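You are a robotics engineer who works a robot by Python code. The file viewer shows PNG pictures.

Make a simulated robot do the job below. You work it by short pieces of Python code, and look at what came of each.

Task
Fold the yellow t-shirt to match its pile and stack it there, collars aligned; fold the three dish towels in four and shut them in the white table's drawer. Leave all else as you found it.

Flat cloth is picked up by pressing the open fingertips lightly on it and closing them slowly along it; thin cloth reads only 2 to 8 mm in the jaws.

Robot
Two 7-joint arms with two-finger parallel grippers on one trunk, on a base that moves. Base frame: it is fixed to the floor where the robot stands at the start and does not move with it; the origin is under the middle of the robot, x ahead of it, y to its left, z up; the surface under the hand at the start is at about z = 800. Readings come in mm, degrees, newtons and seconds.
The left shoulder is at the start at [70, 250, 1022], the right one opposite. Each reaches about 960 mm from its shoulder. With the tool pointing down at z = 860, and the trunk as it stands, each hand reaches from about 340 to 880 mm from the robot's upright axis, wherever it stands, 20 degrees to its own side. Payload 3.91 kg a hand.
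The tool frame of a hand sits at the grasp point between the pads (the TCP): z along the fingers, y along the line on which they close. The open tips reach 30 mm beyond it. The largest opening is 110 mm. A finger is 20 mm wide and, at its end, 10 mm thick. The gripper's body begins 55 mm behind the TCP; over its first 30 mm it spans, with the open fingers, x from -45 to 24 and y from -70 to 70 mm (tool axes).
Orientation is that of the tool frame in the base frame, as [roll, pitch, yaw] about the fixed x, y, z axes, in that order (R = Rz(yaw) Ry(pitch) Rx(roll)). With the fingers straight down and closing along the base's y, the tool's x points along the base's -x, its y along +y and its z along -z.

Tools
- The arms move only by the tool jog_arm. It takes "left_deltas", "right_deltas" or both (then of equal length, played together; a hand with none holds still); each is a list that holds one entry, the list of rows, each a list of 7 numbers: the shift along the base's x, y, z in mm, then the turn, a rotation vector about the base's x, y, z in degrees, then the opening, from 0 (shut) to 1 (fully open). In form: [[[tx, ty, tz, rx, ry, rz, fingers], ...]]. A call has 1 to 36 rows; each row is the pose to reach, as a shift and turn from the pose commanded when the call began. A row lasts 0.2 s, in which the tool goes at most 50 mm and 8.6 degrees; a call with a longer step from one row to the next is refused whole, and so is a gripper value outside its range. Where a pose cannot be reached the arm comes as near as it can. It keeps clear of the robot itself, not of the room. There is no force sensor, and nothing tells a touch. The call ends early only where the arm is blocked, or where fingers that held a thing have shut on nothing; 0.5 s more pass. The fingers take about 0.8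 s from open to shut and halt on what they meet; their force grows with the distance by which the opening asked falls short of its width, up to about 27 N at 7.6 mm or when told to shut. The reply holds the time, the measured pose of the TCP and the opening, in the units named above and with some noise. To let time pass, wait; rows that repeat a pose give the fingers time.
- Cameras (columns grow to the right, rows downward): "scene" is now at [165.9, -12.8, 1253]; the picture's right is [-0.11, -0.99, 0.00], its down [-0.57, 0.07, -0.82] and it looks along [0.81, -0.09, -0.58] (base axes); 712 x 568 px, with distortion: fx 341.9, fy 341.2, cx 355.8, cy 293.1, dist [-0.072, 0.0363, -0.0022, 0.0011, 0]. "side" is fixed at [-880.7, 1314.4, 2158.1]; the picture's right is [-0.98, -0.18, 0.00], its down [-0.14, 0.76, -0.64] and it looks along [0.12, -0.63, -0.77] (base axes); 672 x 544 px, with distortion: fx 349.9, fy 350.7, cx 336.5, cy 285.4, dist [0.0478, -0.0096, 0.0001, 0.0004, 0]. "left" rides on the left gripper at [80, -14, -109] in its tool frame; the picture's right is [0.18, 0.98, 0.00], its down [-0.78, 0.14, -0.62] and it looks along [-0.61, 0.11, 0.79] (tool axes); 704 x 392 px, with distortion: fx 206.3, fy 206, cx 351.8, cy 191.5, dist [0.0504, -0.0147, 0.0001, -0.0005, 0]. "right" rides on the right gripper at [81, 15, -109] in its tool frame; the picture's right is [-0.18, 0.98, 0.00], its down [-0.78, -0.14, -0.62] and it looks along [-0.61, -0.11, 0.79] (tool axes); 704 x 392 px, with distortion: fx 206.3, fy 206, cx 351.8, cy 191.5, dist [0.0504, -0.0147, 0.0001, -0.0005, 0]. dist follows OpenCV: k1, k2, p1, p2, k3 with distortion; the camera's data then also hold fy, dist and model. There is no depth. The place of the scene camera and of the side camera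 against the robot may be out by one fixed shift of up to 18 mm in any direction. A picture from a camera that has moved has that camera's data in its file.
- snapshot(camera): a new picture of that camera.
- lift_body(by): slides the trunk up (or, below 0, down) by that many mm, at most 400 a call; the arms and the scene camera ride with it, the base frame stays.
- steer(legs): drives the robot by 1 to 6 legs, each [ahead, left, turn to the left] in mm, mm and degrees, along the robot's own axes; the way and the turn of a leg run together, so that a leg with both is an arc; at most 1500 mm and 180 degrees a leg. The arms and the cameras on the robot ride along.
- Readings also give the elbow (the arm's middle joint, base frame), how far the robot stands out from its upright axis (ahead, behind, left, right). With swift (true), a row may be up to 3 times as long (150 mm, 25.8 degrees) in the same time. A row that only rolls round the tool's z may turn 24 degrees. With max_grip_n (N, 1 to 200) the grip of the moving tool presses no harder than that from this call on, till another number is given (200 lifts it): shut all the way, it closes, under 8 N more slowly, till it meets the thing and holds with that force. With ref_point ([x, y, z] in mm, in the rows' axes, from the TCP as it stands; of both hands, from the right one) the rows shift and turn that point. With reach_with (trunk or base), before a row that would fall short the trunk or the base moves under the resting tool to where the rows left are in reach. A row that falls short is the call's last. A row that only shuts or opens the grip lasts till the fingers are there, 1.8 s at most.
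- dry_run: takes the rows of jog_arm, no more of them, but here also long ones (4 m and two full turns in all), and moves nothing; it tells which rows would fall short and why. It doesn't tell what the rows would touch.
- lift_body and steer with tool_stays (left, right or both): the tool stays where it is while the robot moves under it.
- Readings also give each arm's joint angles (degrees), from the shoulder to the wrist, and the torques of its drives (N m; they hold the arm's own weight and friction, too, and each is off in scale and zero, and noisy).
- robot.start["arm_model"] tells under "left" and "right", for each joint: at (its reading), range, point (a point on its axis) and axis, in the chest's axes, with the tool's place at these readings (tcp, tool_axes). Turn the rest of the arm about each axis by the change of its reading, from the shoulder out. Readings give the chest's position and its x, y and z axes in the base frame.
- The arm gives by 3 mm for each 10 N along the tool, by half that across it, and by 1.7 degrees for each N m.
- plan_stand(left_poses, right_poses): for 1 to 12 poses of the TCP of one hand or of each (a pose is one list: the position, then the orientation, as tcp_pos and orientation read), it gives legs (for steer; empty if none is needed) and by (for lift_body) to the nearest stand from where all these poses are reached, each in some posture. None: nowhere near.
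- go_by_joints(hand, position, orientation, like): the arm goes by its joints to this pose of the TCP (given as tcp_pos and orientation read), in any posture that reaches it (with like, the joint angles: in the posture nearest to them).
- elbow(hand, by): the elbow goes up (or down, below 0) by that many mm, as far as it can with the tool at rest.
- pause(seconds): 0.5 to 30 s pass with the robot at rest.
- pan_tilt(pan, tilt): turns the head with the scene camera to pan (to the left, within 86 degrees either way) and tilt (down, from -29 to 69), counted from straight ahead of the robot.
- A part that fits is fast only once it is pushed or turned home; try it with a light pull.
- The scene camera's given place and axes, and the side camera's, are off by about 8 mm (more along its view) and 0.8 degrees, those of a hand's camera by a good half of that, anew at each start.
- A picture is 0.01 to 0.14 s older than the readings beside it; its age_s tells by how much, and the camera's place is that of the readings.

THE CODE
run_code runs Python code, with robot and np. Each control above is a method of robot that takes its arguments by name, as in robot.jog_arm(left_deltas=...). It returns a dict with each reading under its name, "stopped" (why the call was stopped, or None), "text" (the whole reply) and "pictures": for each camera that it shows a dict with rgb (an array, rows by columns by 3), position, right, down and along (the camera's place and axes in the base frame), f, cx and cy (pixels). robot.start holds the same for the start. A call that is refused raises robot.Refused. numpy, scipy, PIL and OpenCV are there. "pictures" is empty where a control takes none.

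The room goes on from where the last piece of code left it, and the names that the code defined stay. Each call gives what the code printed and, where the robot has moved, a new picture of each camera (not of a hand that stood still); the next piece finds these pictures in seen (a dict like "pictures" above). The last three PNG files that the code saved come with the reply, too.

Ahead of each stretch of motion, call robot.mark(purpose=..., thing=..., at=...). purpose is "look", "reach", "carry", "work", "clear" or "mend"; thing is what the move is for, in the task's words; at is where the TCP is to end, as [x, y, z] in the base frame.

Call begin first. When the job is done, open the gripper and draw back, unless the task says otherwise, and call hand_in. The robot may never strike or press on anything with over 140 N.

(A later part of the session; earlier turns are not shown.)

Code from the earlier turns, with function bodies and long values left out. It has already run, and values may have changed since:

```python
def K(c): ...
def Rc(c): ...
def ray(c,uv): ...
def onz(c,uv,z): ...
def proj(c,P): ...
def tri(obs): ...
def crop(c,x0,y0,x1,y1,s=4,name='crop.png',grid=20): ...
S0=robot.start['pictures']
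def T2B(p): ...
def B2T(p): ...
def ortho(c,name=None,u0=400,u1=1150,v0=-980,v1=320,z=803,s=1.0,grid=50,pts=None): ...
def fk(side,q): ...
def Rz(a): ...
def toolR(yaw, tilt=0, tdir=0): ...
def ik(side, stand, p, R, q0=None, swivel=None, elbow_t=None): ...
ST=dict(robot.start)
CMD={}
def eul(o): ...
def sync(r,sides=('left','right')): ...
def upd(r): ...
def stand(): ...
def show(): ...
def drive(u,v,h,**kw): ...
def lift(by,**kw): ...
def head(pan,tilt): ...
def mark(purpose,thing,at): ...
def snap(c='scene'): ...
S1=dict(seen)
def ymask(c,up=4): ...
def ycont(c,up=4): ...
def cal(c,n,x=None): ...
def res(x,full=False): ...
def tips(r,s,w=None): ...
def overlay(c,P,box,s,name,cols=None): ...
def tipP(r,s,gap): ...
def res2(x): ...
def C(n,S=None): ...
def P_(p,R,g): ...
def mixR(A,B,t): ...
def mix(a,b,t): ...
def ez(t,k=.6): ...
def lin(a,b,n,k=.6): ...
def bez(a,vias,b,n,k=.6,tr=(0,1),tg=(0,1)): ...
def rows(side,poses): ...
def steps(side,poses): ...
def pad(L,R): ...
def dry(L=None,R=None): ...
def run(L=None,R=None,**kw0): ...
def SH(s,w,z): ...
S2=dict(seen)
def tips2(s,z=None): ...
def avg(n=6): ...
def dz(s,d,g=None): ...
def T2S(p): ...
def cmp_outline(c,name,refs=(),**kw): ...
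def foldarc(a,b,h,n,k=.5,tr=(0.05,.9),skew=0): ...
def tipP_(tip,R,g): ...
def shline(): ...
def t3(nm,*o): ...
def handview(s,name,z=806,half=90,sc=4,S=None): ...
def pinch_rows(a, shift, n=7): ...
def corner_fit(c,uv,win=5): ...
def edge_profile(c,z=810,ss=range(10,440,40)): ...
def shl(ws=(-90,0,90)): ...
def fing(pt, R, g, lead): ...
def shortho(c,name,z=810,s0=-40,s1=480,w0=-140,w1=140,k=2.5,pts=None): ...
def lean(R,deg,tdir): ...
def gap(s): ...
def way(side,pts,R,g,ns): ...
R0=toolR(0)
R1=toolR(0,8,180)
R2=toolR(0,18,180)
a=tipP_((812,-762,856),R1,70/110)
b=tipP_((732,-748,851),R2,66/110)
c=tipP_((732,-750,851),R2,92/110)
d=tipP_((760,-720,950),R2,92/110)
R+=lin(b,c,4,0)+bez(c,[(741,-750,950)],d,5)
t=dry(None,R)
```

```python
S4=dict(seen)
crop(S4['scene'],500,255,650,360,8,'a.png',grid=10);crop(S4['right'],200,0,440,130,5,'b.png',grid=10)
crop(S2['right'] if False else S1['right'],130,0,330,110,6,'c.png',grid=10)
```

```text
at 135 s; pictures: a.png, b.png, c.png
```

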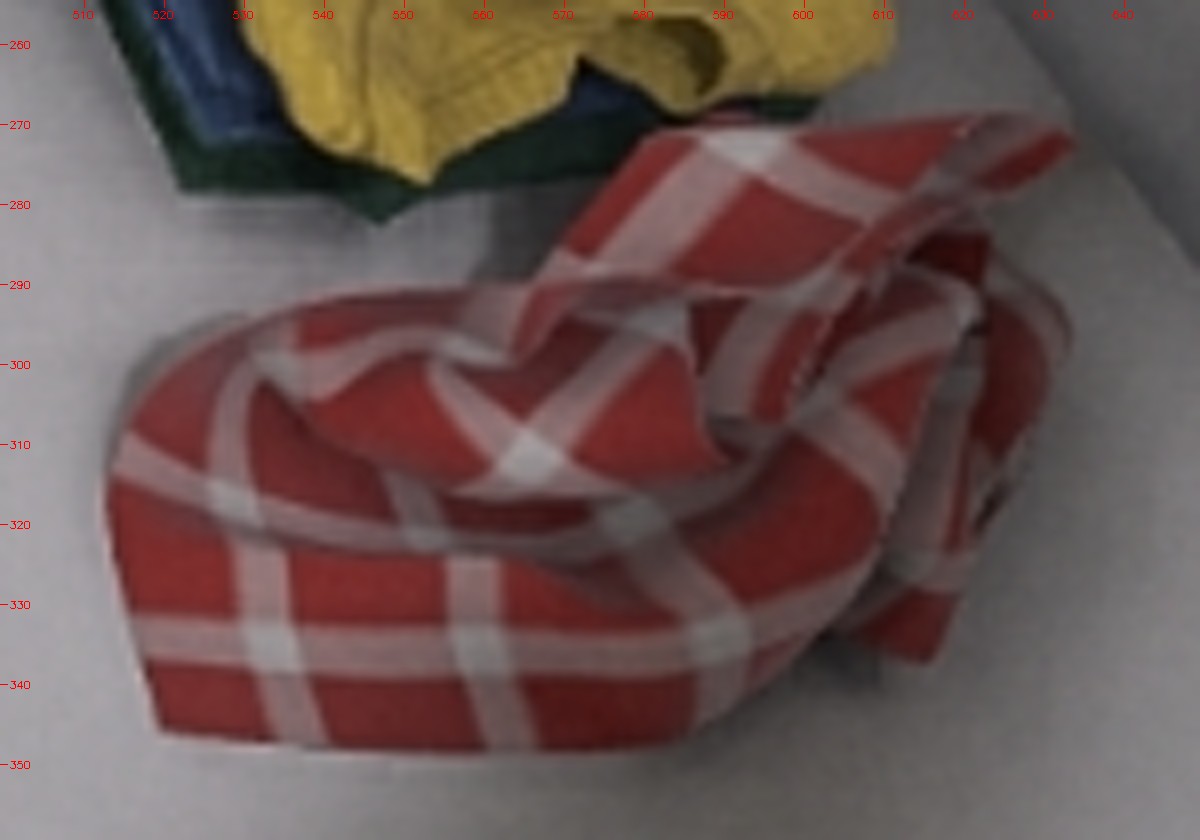

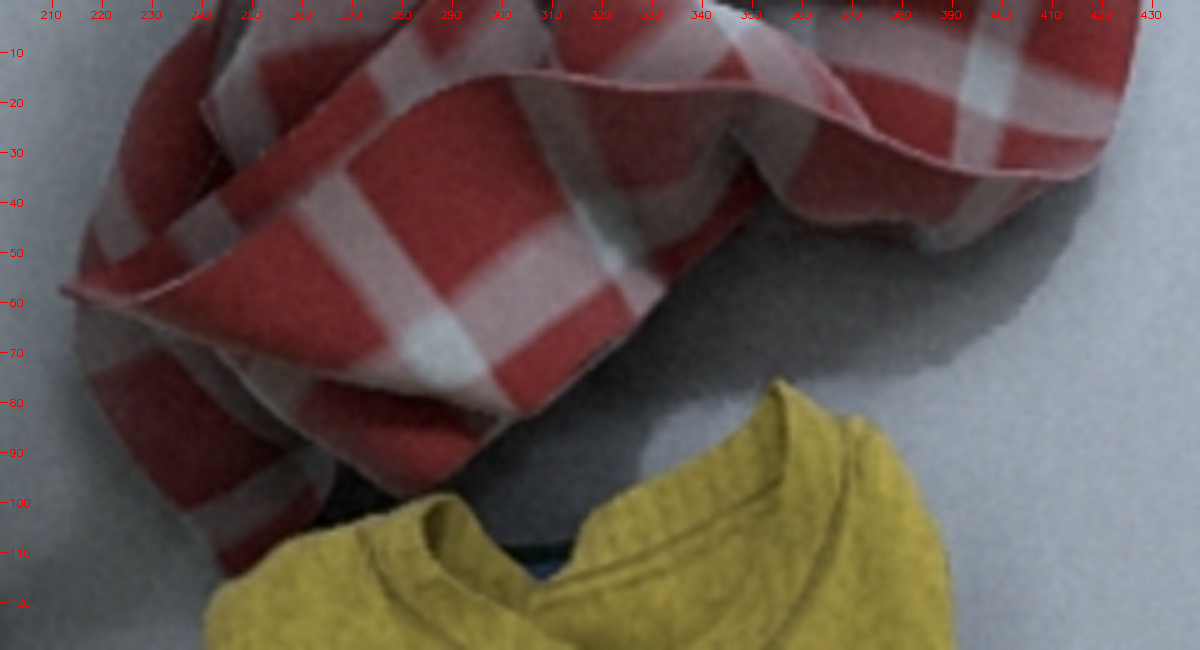

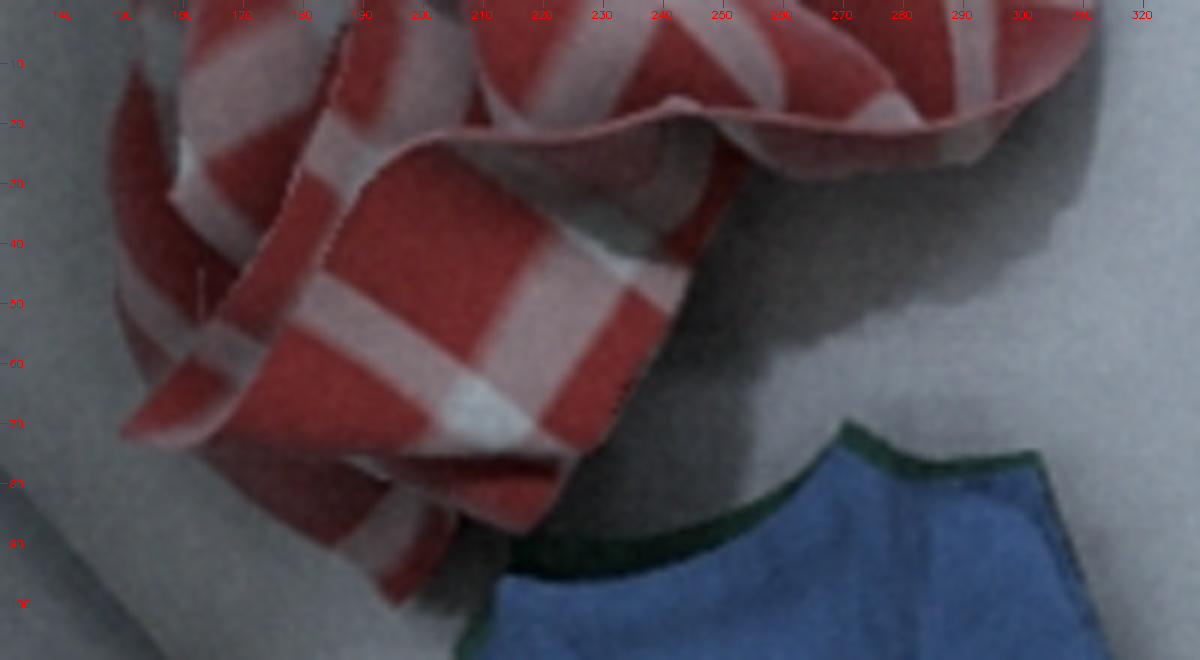

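```python
print(B2T(onz(C('scene'),[(519.5,346),(513,315),(565,348.5)],805)))
A=B2T(onz(C('scene'),[(519.5,346)],805))[0]+[2,-2,0]
mark('reach','red dish towel',A+[15,-15,50])
lift(140);drive(170,-200,0);show()
dirA=-47 # bisector into the cloth
def uv_(a): return np.array([np.cos(np.radians(a)),np.sin(np.radians(a)),0])
gR=tipP_(A+uv_(dirA)*31+[0,0,22],toolR(dirA+90),32/110)
R=bez(CMD['right'],[gR['p']+[40,0,170],gR['p']+[0,0,120]],gR,13)
t=dry(None,R)
if 'every row' in t:
    run(None,R[:7]);show()
    if B2T(ST['right_elbow'])[1]>-840:
        run(None,R[7:]);show()
        handview('right','a.png',z=805)
```

```text
[[ 562.2 -599.6  805. ]
 [ 627.3 -614.3  805. ]
 [ 544.5 -682.5  805. ]]
t 139.0 stopped None stand [ 172.8 -195.     0.  1294.8] out [760.0, 290.0, 710.0, 600.0]
  left tcp [ 629.7  203.8 1220.7] cmd [ 629.7  203.8 1220.7] w 42.1 elb [ 346.  437. 1342.] q [ 115.   76.  -99.  118.  102. -100.  -47.] tq [12.7 -7.8 11.5 -2.3 -0.2 -0.2  0.1]
  right tcp [ 809.4 -588.  1118.6] cmd [ 809.4 -588.  1118.6] w 92.0 elb [ 526. -713. 1377.] q [ 108.   44. -120.   74.  112.  -94.   16.] tq [21.  -7.7 10.2 -3.1  0.3 -0.6 -0.2]
right rows 13 maxstep [38.6  3.5]
every row is in reach
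t 141.3 stopped None stand [ 172.9 -195.3    0.  1295.9] out [530.0, 290.0, 710.0, 710.0]
  left tcp [ 629.7  202.6 1221.1] cmd [ 629.7  203.8 1220.7] w 42.1 elb [ 347.  436. 1343.] q [ 115.   76. -100.  118.  102. -100.  -47.] tq [13.5 -7.4 11.8 -2.2 -0.2 -0.2  0.1]
  right tcp [ 618.4 -621.2  987.1] cmd [ 619.1 -620.9  986.7] w 60.1 elb [ 370. -826. 1312.] q [ 102.   74. -123.  114.   87.  -76.   13.] tq [12.2 -7.2 10.8  2.1  0.2 -0.4 -0.1]
t 142.9 stopped None stand [ 172.9 -195.3    0.  1293.6] out [520.0, 290.0, 710.0, 710.0]
  left tcp [ 629.9  202.7 1221.1] cmd [ 629.7  203.8 1220.7] w 42.1 elb [ 348.  436. 1342.] q [ 115.   76.  -99.  118.  103. -100.  -47.] tq [13.2 -7.2 11.9 -1.8 -0.2 -0.2  0.1]
  right tcp [ 584.7 -624.6  857.3] cmd [ 585.3 -624.3  857. ] w 32.0 elb [ 361. -828. 1267.] q [  82.   74. -123.  113.   70.  -55.    3.] tq [11.2  1.7  8.6  4.2  0.  -0.2 -0.1]
at 143 s; pictures: scene, right, left, side, a.png
```

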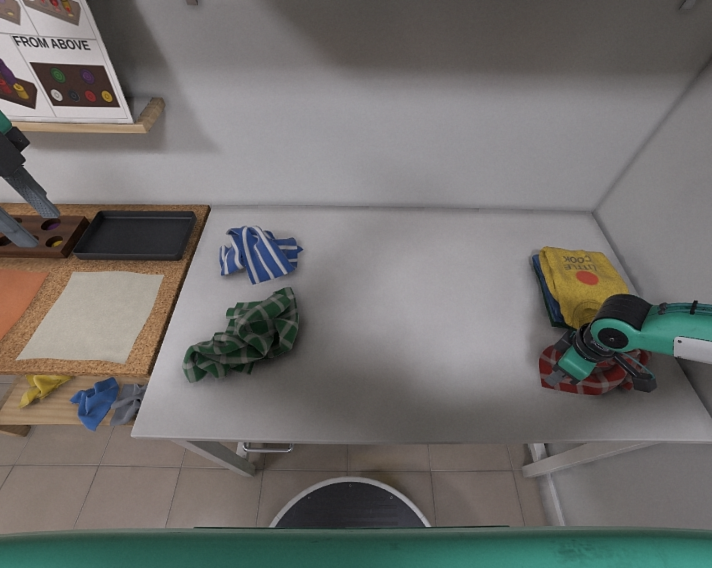

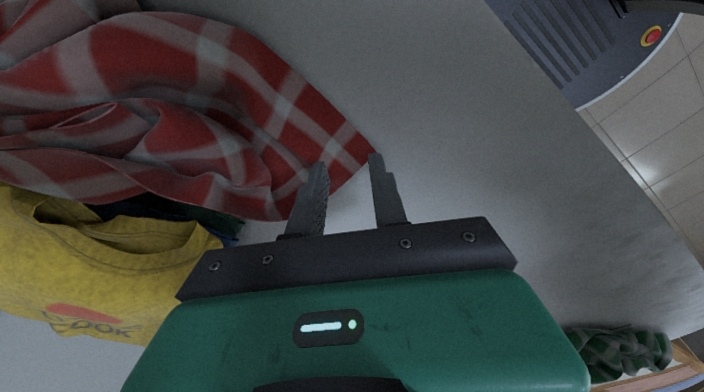

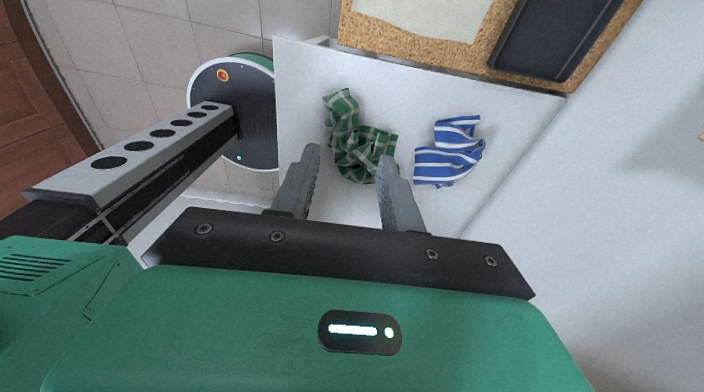

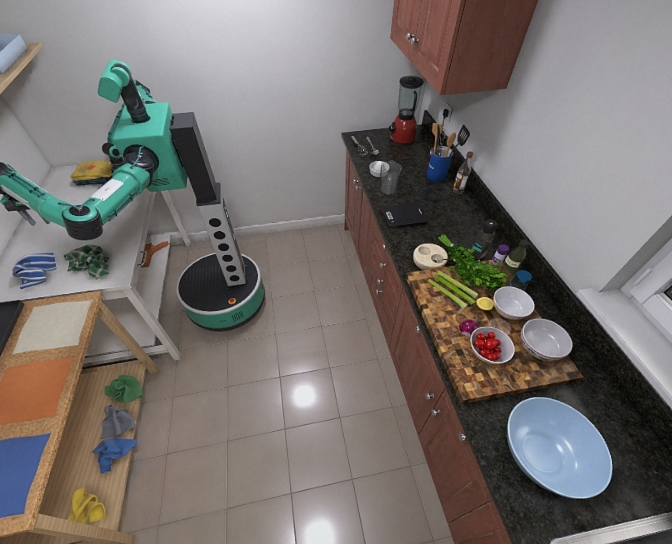

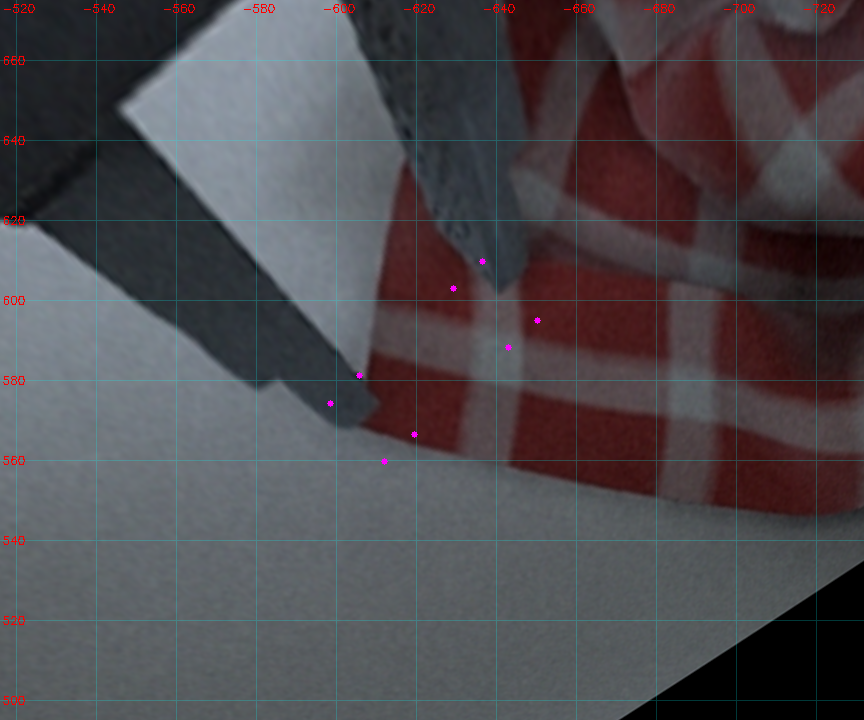

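```python
aR=P_(np.r_[gR['p'][:2]+uv_(dirA)[:2]*5,831.5],gR['R'],gR['g'])
run(None,lin(CMD['right'],aR,4));print(gap('right'))
if gap('right')>2:
    aR=dz('right',float(np.clip(gap('right')-3.6,-2,3)))
    run(None,pinch_rows(aR,uv_(dirA),6));show()
crop(snap('right'),250,90,450,230,4,'b.png')
```

```text
3.1
t 145.7 stopped None stand [ 172.9 -195.3    0.  1293.7] out [520.0, 290.0, 710.0, 700.0]
  left tcp [ 629.4  203.7 1221.1] cmd [ 629.7  203.8 1220.7] w 42.1 elb [ 348.  436. 1342.] q [ 115.   76.  -99.  118.  103. -100.  -47.] tq [13.4 -7.6 11.8 -2.1 -0.2 -0.2  0.1]
  right tcp [ 597.8 -637.1  834.6] cmd [ 597.9 -637.8  831. ] w 2.3 elb [ 374. -823. 1259.] q [  80.   72. -122.  108.   71.  -51.    1.] tq [10.5  3.8  7.4  0.7 -0.3 -0.4 -0.2]
at 146 s; pictures: scene, right, side, b.png
```

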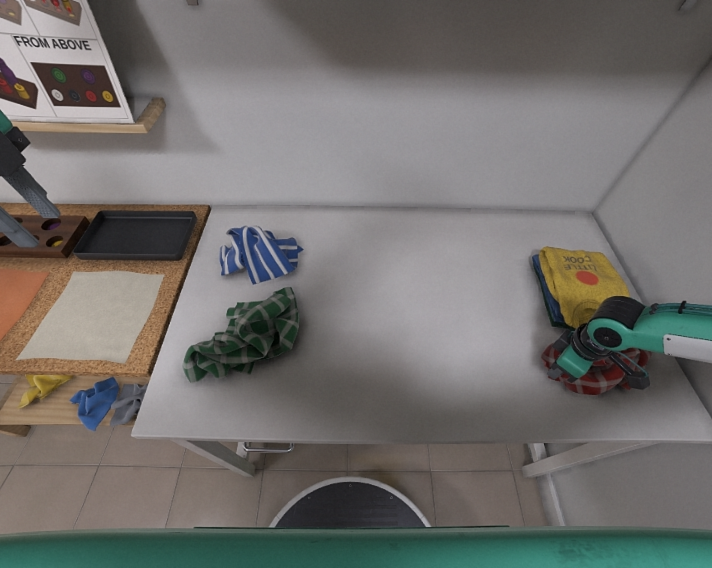

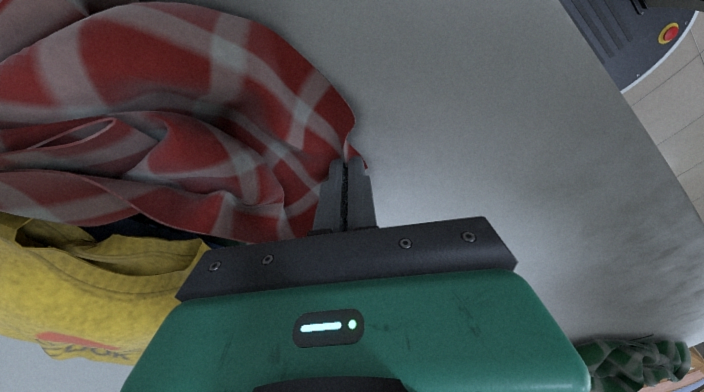

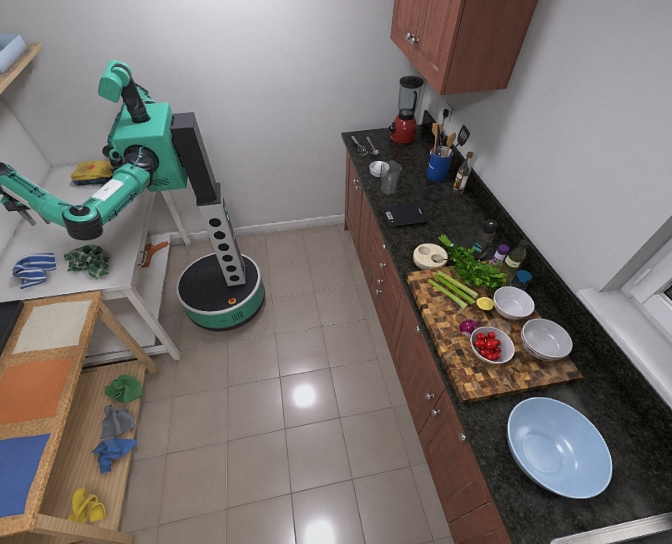

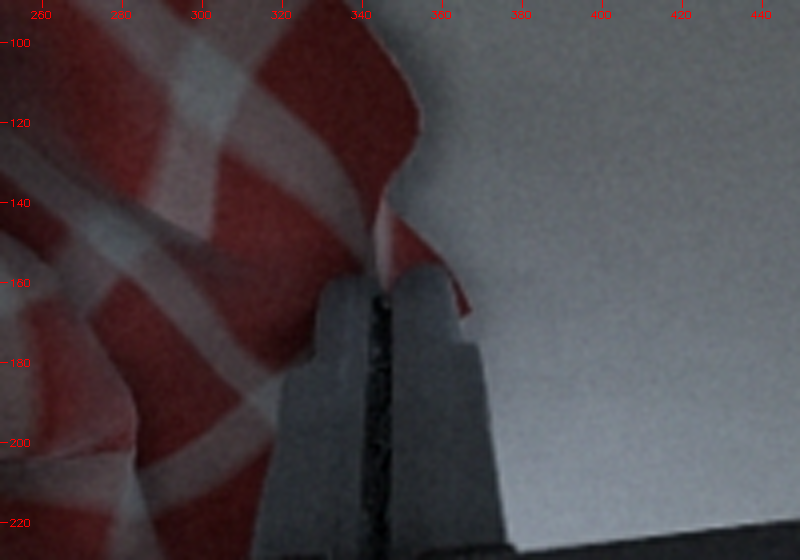

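```python
mark('carry','red dish towel',(720,-330,1320))
b=tipP_((720,-310,1300),toolR(90,35,90),0)
R=bez(CMD['right'],[(600,-420,900),(700,-300,1050)],b,22,tr=(.2,1))
bl=tipP_((720,-40,1060),toolR(-90,50,-90),.7)
L=bez(CMD['left'],[],bl,22)
t=dry(L,R)
if 'every row' in t:
    run(L,R);show()
    crop(snap('scene'),300,100,560,420,3,'a.png')
```

```text
left rows 22 maxstep [16.4  2.6]
right rows 22 maxstep [36.1  3.8]
every row is in reach
t 151.3 stopped None stand [ 172.9 -195.3    0.  1295.2] out [610.0, 290.0, 660.0, 610.0]
  left tcp [ 718.8  -16.8 1079.2] cmd [ 720.   -17.  1079.3] w 77.2 elb [ 460.  386. 1269.] q [ 84.  59. -96. 106. 127. -48. -63.] tq [19.   0.3 12.9  0.4  0.3  0.1  0.1]
  right tcp [ 716.5 -327.8 1328.3] cmd [ 720.  -327.2 1324.6] w 2.3 elb [ 513. -729. 1379.] q [106.  48. -83. 103. 124. -75. -32.] tq [15.7 -7.4  8.8 -9.8  0.4  0.  -0.2]
at 152 s; pictures: scene, right, left, side, a.png
```

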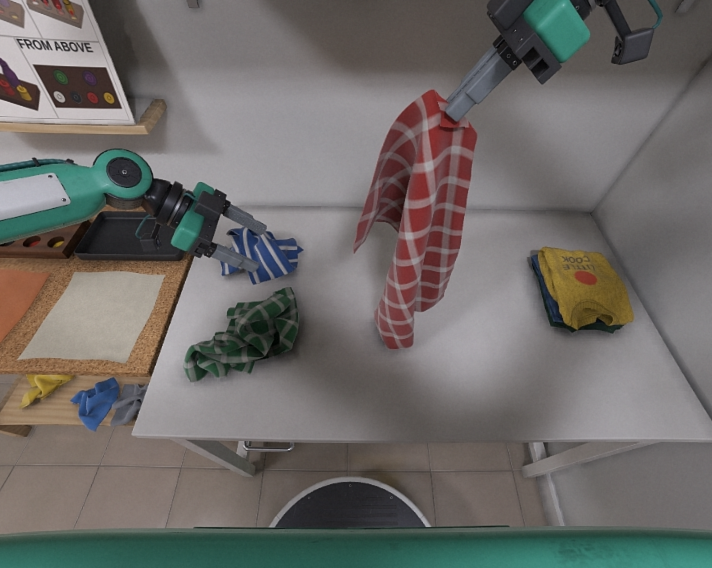

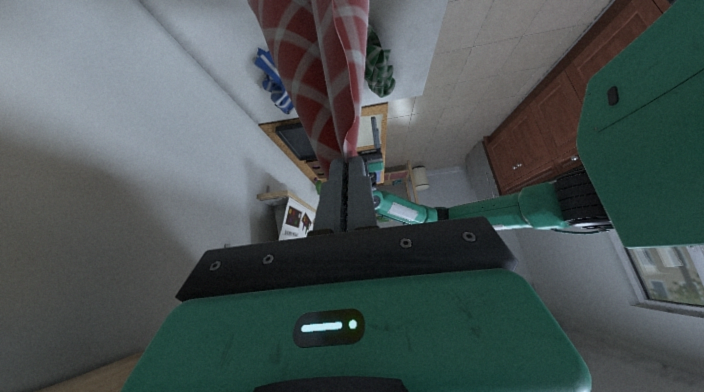

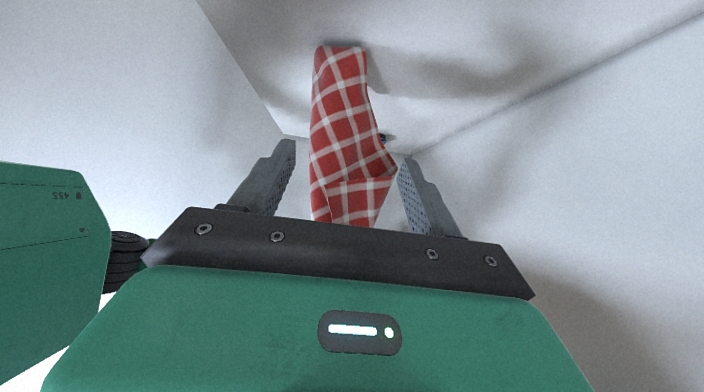

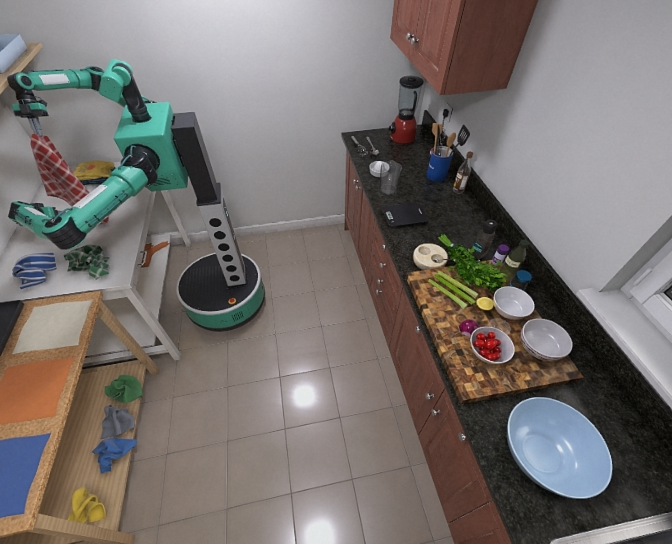

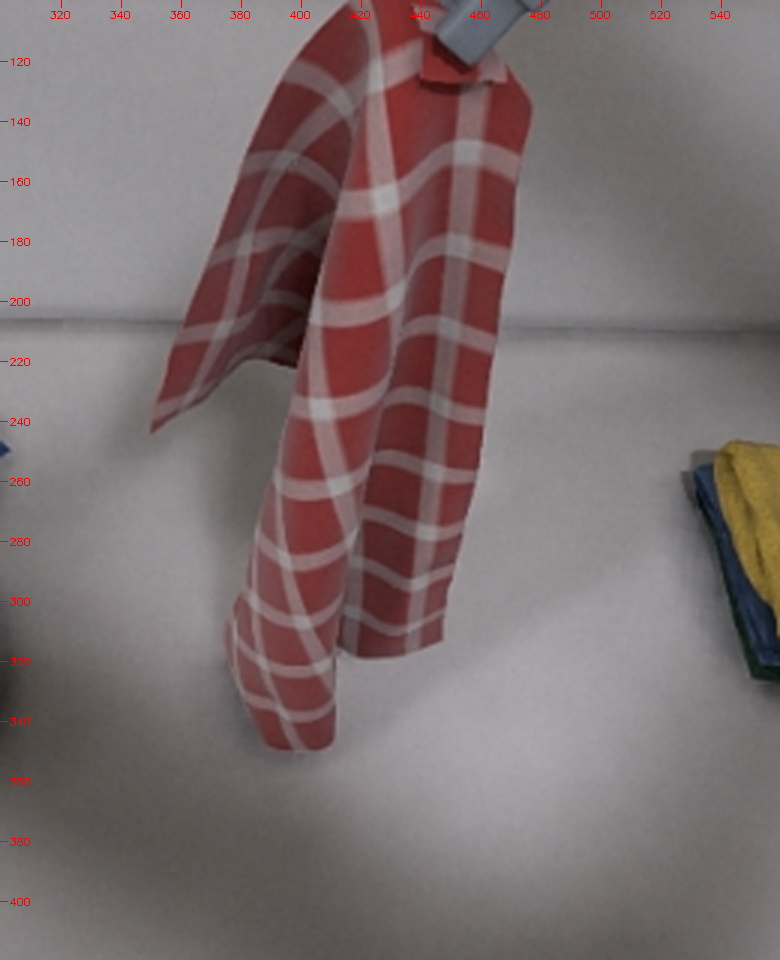

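```python
r=robot.pause(seconds=1.0);upd(r);show()
S5={n:snap(n) for n in('scene','side','left','right')}
crop(S5['side'],0,20,200,240,5,'a.png');crop(S5['left'],270,20,450,240,5,'b.png',grid=10);crop(S5['scene'],320,70,520,370,3,'c.png')
```

```text
t 156.3 stopped None stand [ 172.9 -195.3    0.  1295.2] out [610.0, 290.0, 660.0, 610.0]
  left tcp [ 719.1  -16.7 1079.3] cmd [ 720.   -17.  1079.3] w 77.2 elb [ 460.  386. 1269.] q [ 84.  59. -96. 106. 127. -48. -63.] tq [19.   0.8 12.9  0.7  0.3  0.2  0.1]
  right tcp [ 716.6 -327.8 1328.2] cmd [ 720.  -327.2 1324.6] w 2.3 elb [ 513. -728. 1379.] q [106.  48. -83. 103. 124. -75. -32.] tq [13.6 -7.8  6.7 -7.7  0.7  0.1 -0.2]
at 158 s; pictures: scene, side, a.png, b.png, c.png
```

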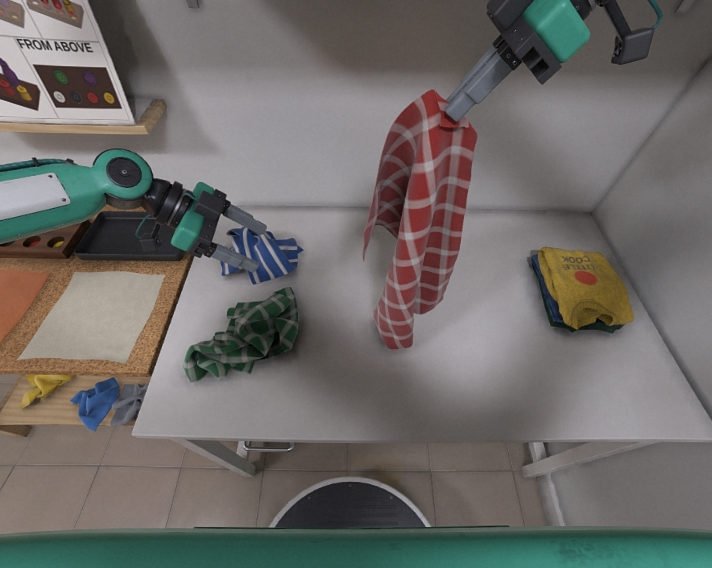

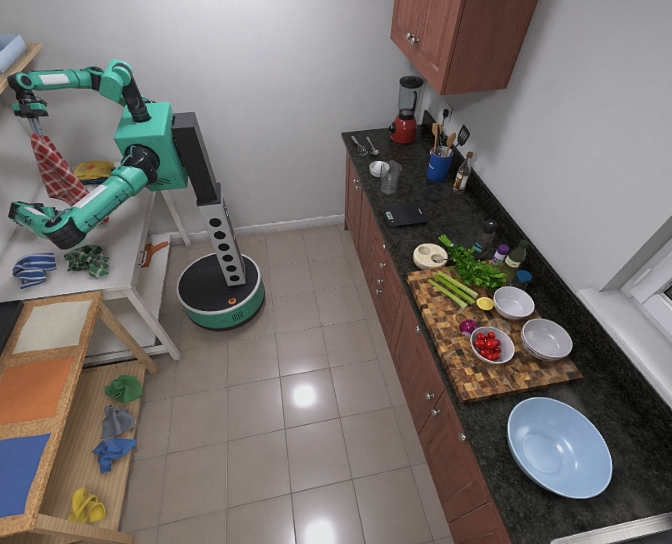

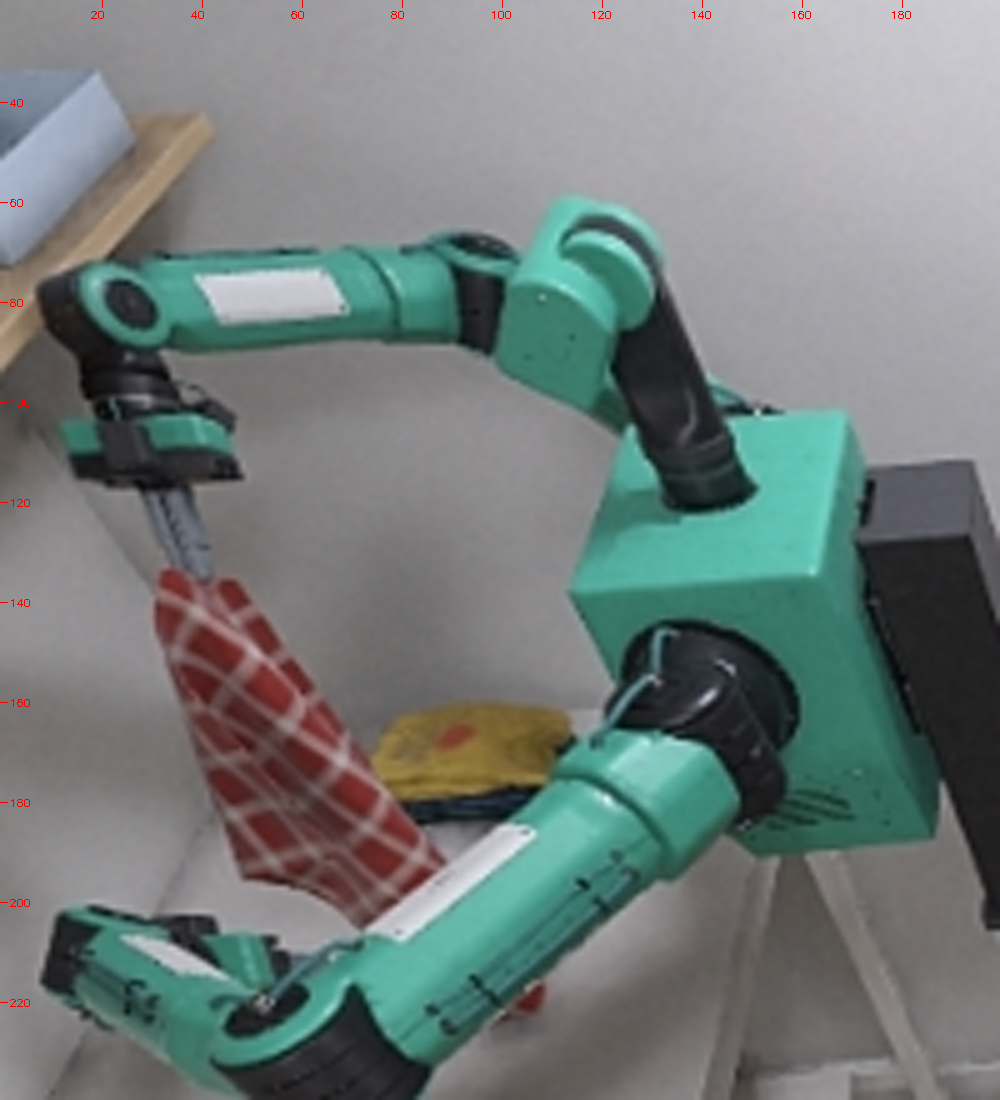

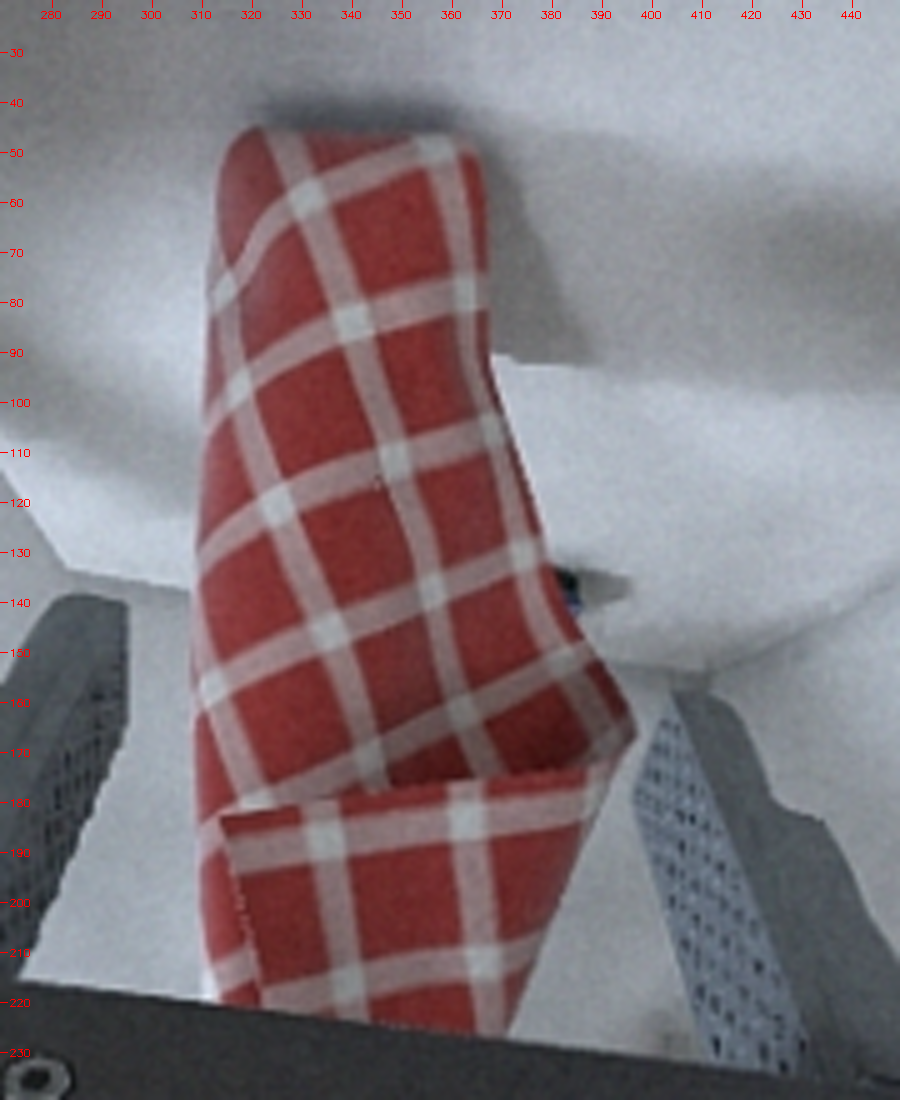

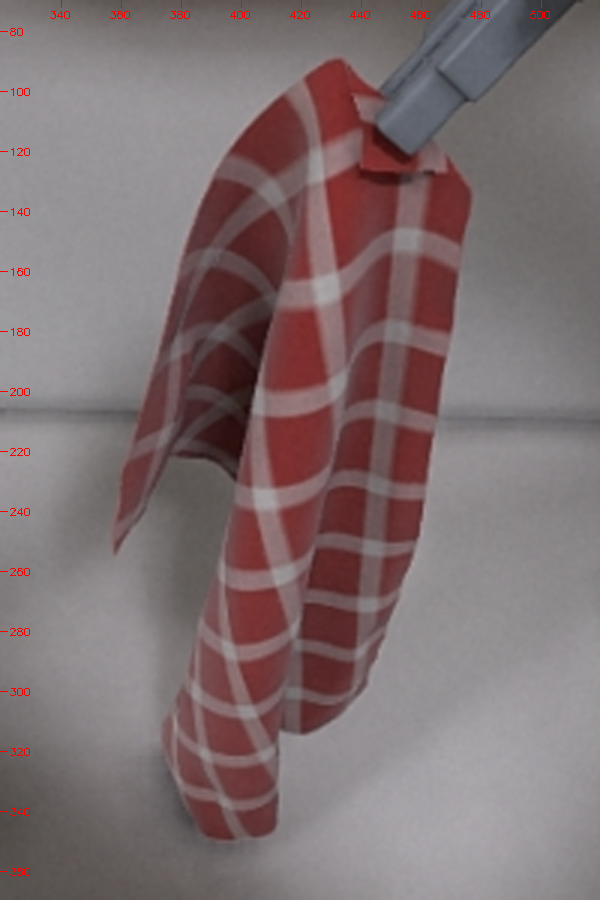

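```python
mark('mend','red dish towel',(660,-335,1300))
b=tipP_((660,-315,1285),toolR(90,35,90),0)
run(None,lin(CMD['right'],b,5));show()
sd=C('side',S5)
for z in(1440,1470,1500): print(z,B2T(onz(sd,[(41,42.5),(42.5,46),(0,86.5),(0,93)],z)))
crop(snap('side'),0,20,200,240,5,'a.png');crop(S0['side'],0,20,100,130,8,'b.png')
```

```text
t 159.7 stopped None stand [ 172.9 -195.3    0.  1294.8] out [610.0, 290.0, 660.0, 630.0]
  left tcp [ 720.9  -16.  1078.1] cmd [ 720.   -17.  1079.3] w 77.2 elb [ 458.  387. 1269.] q [ 84.  59. -96. 107. 127. -47. -62.] tq [19.3  0.9 12.8  0.6  0.3  0.2  0.1]
  right tcp [ 658.9 -331.9 1310.3] cmd [ 660.  -332.2 1309.6] w 2.3 elb [ 482. -756. 1373.] q [107.  53. -84. 115. 123. -72. -26.] tq [16.1 -6.5 11.4 -3.5  0.5  0.1 -0.3]
1440 [[  861.7 -1160.2  1440. ]
 [  836.8 -1097.7  1440. ]
 [  863.1  -539.8  1440. ]
 [  837.4  -463.   1440. ]]
1470 [[  812.3 -1046.8  1470. ]
 [  788.5  -986.9  1470. ]
 [  813.6  -452.2  1470. ]
 [  789.   -378.7  1470. ]]
1500 [[ 763.  -933.5 1500. ]
 [ 740.2 -876.1 1500. ]
 [ 764.2 -364.7 1500. ]
 [ 740.7 -294.3 1500. ]]
at 161 s; pictures: scene, right, side, a.png, b.png
```

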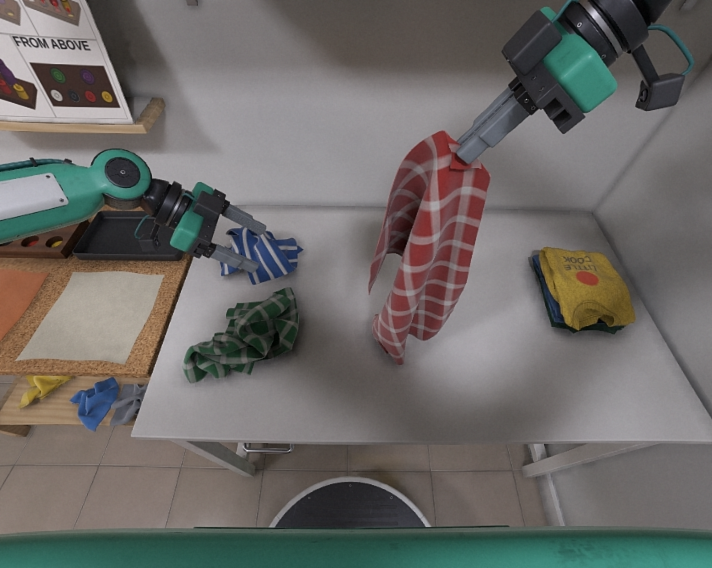

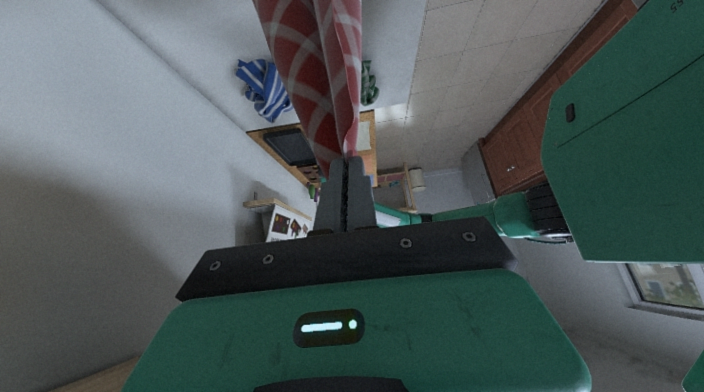

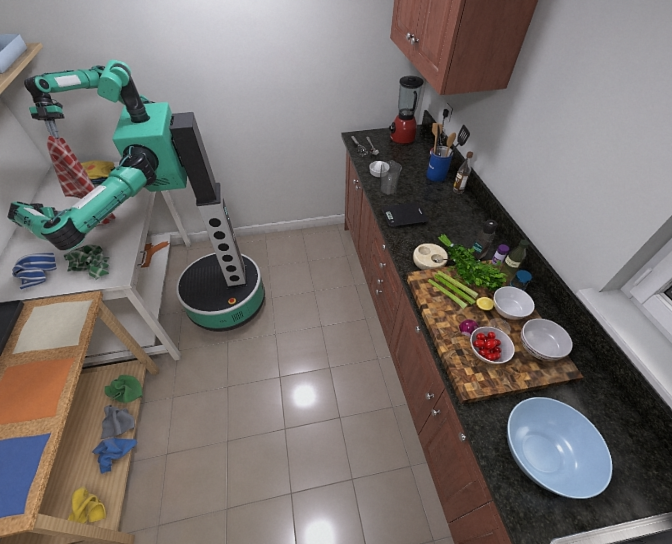

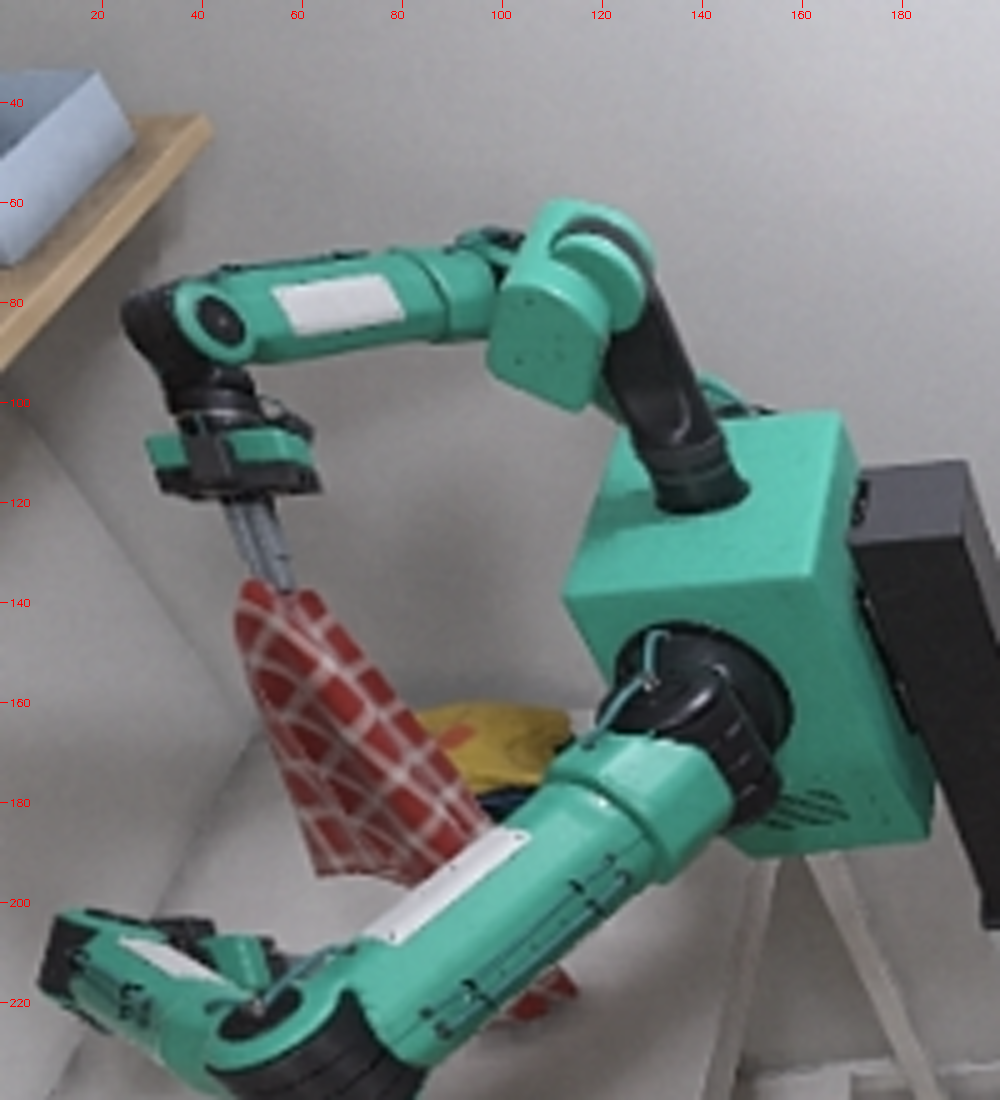

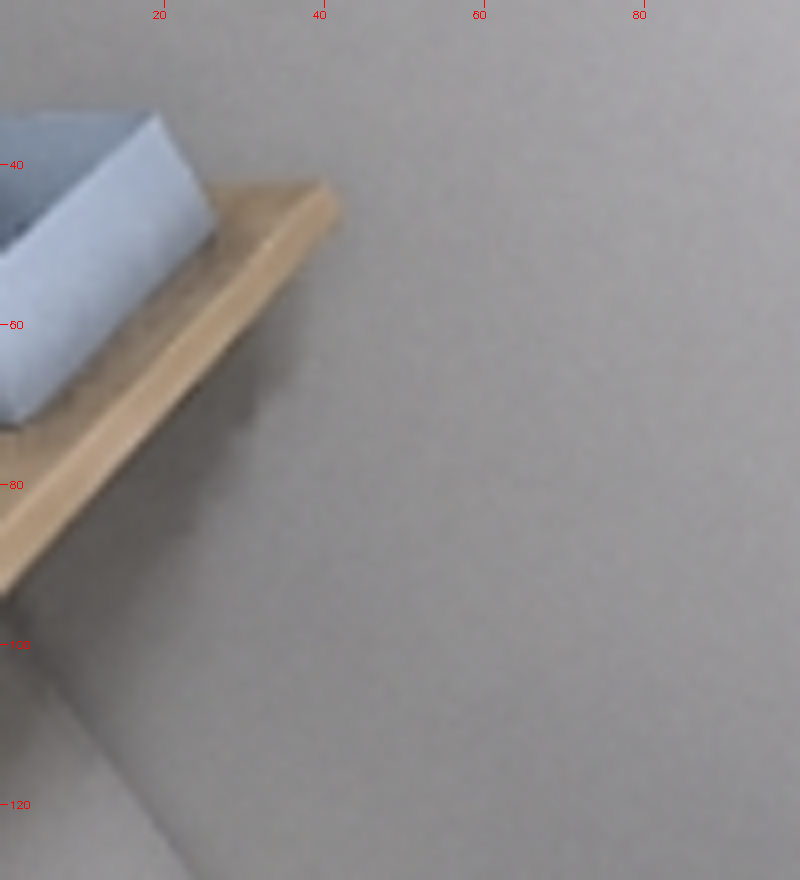

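```python
_dry0=dry
def dry(L=None,R=None):
    t=_dry0(L,R)
    for s,Q in(('left',L),('right',R)):
        for q in(Q or []):
            w=q['p']-190*q['R'][:,2]
            if w[0]>690 and w[2]>1390: print('SHELF RISK',s,w);return 'shelf'
            if w[0]>1030 or w[1]<-850: print('WALL RISK',s,w);return 'wall'
    return t
S5={n:snap(n) for n in('scene','left')}
crop(S5['left'],230,20,450,240,5,'b.png',grid=10);crop(S5['scene'],330,110,520,380,4,'c.png',grid=10)
```

```text
at 164 s; pictures: b.png, c.png
```

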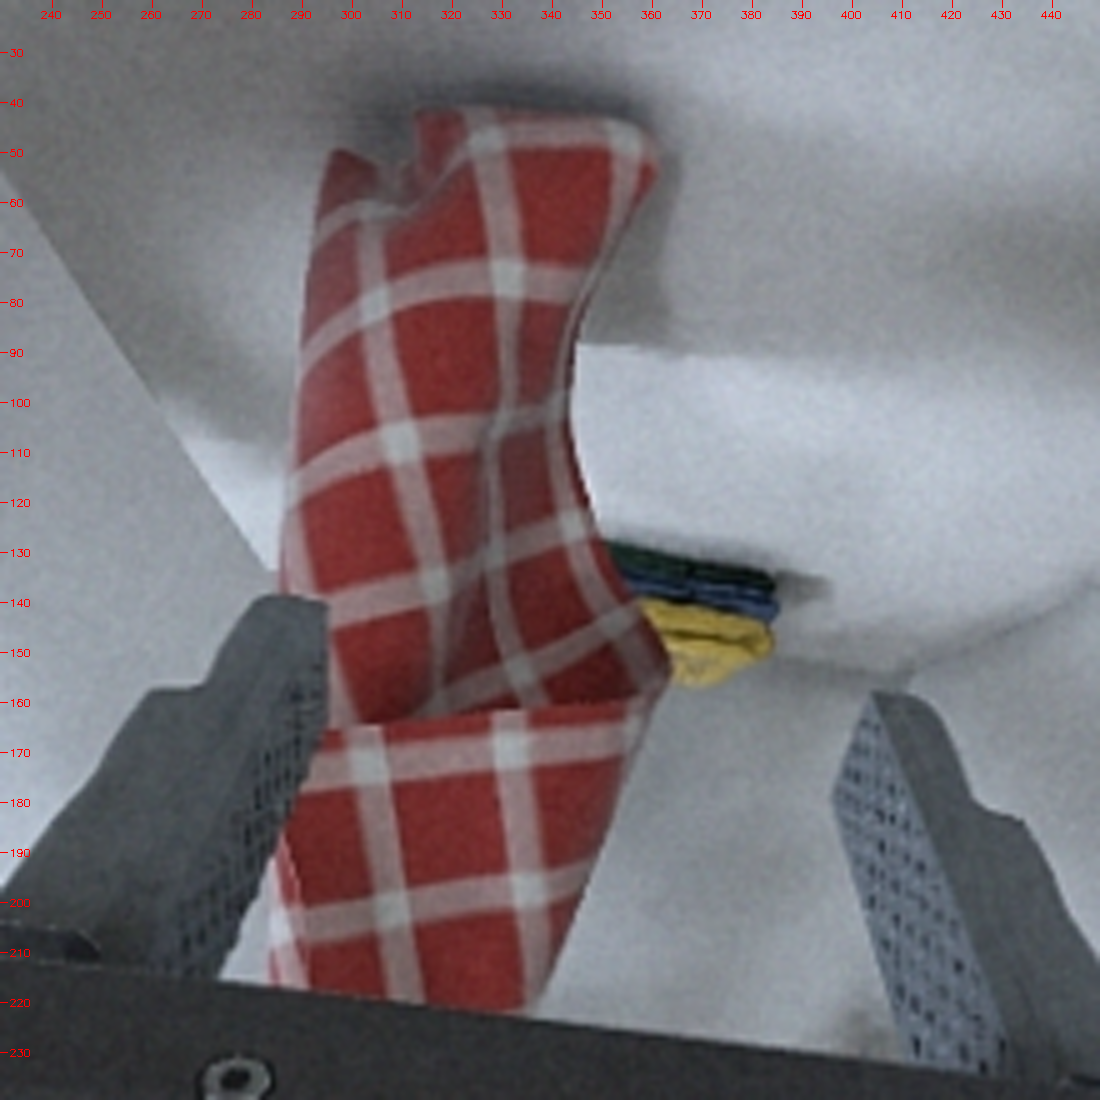

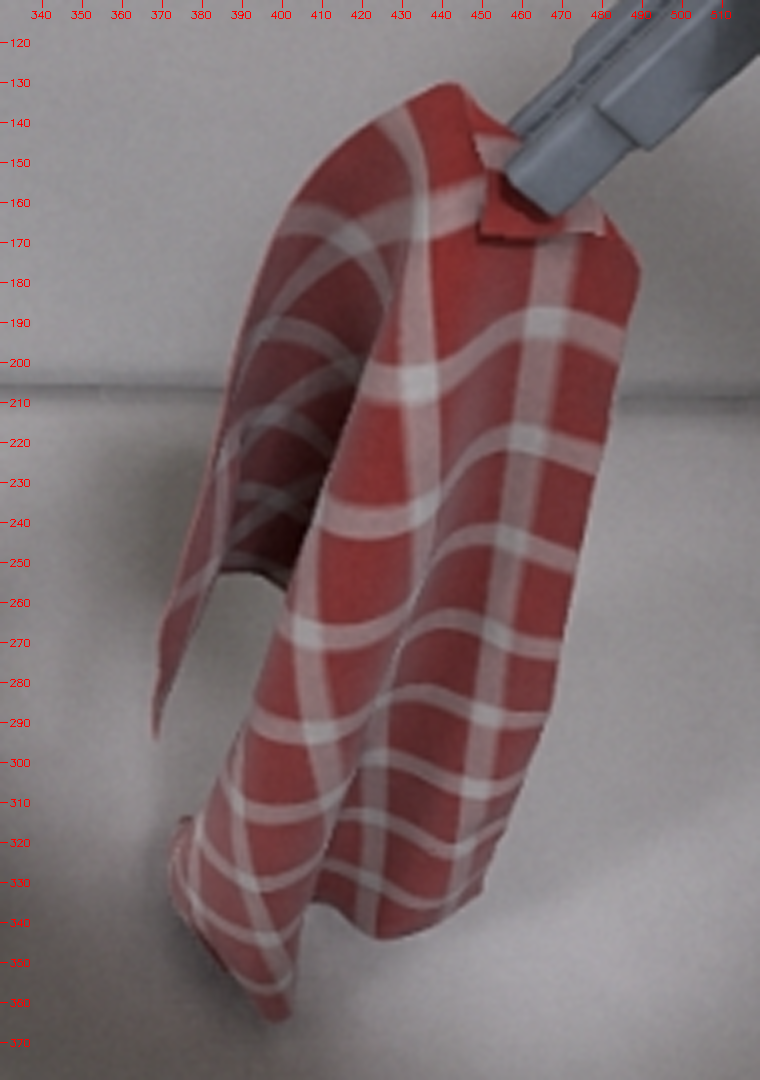

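```python
def t3s(nm,S,*o):
    P,e=tri([(cal(S[n],n),uv) for n,uv in o]);print(nm,B2T(P),np.round(e,1));return B2T(P)
Bc=t3s('corner',S5,('scene',(368,295)),('left',(282,167)))
Bd=t3s('bend',S5,('scene',(384,253)),('left',(360,160)))
Rg=toolR(-25,88,-25)
pre=tipP_(Bc+[0,0,13]-Rg[:,2]*35,Rg,70/110)
L=bez(CMD['left'],[(620,-20,1070),pre['p']-Rg[:,2]*50+[0,40,0]],pre,14)
t=dry(L,None)
q,e,el=ik('left',stand(),pre['p'],pre['R'],q0=ST['left_joint angles']);print(q.round(0),e,el,pre['p']-190*Rg[:,2])
```

```text
corner [ 631.9 -217.9 1051.5] [1.7 1.8]
bend [ 758.2 -253.2 1012.7] [2.1 2.1]
left rows 14 maxstep [26.3  6.1]
left hand would fall short: row 9, 10, 11 (row 9: joint 4 at its end (1 is at the shoulder); short by 17.0 mm and 5.0 degrees; another posture of the arm reaches the last pose; with reach_with the robot looks for a place from which the rows are in reach)
[  34.   32.  -89.  138.  131.   74. -104.] 0.0050757664636496645 [ 441.7  252.1 1006.5] [ 400.9 -110.2 1073.4]
at 164 s; pictures: scene, side
```

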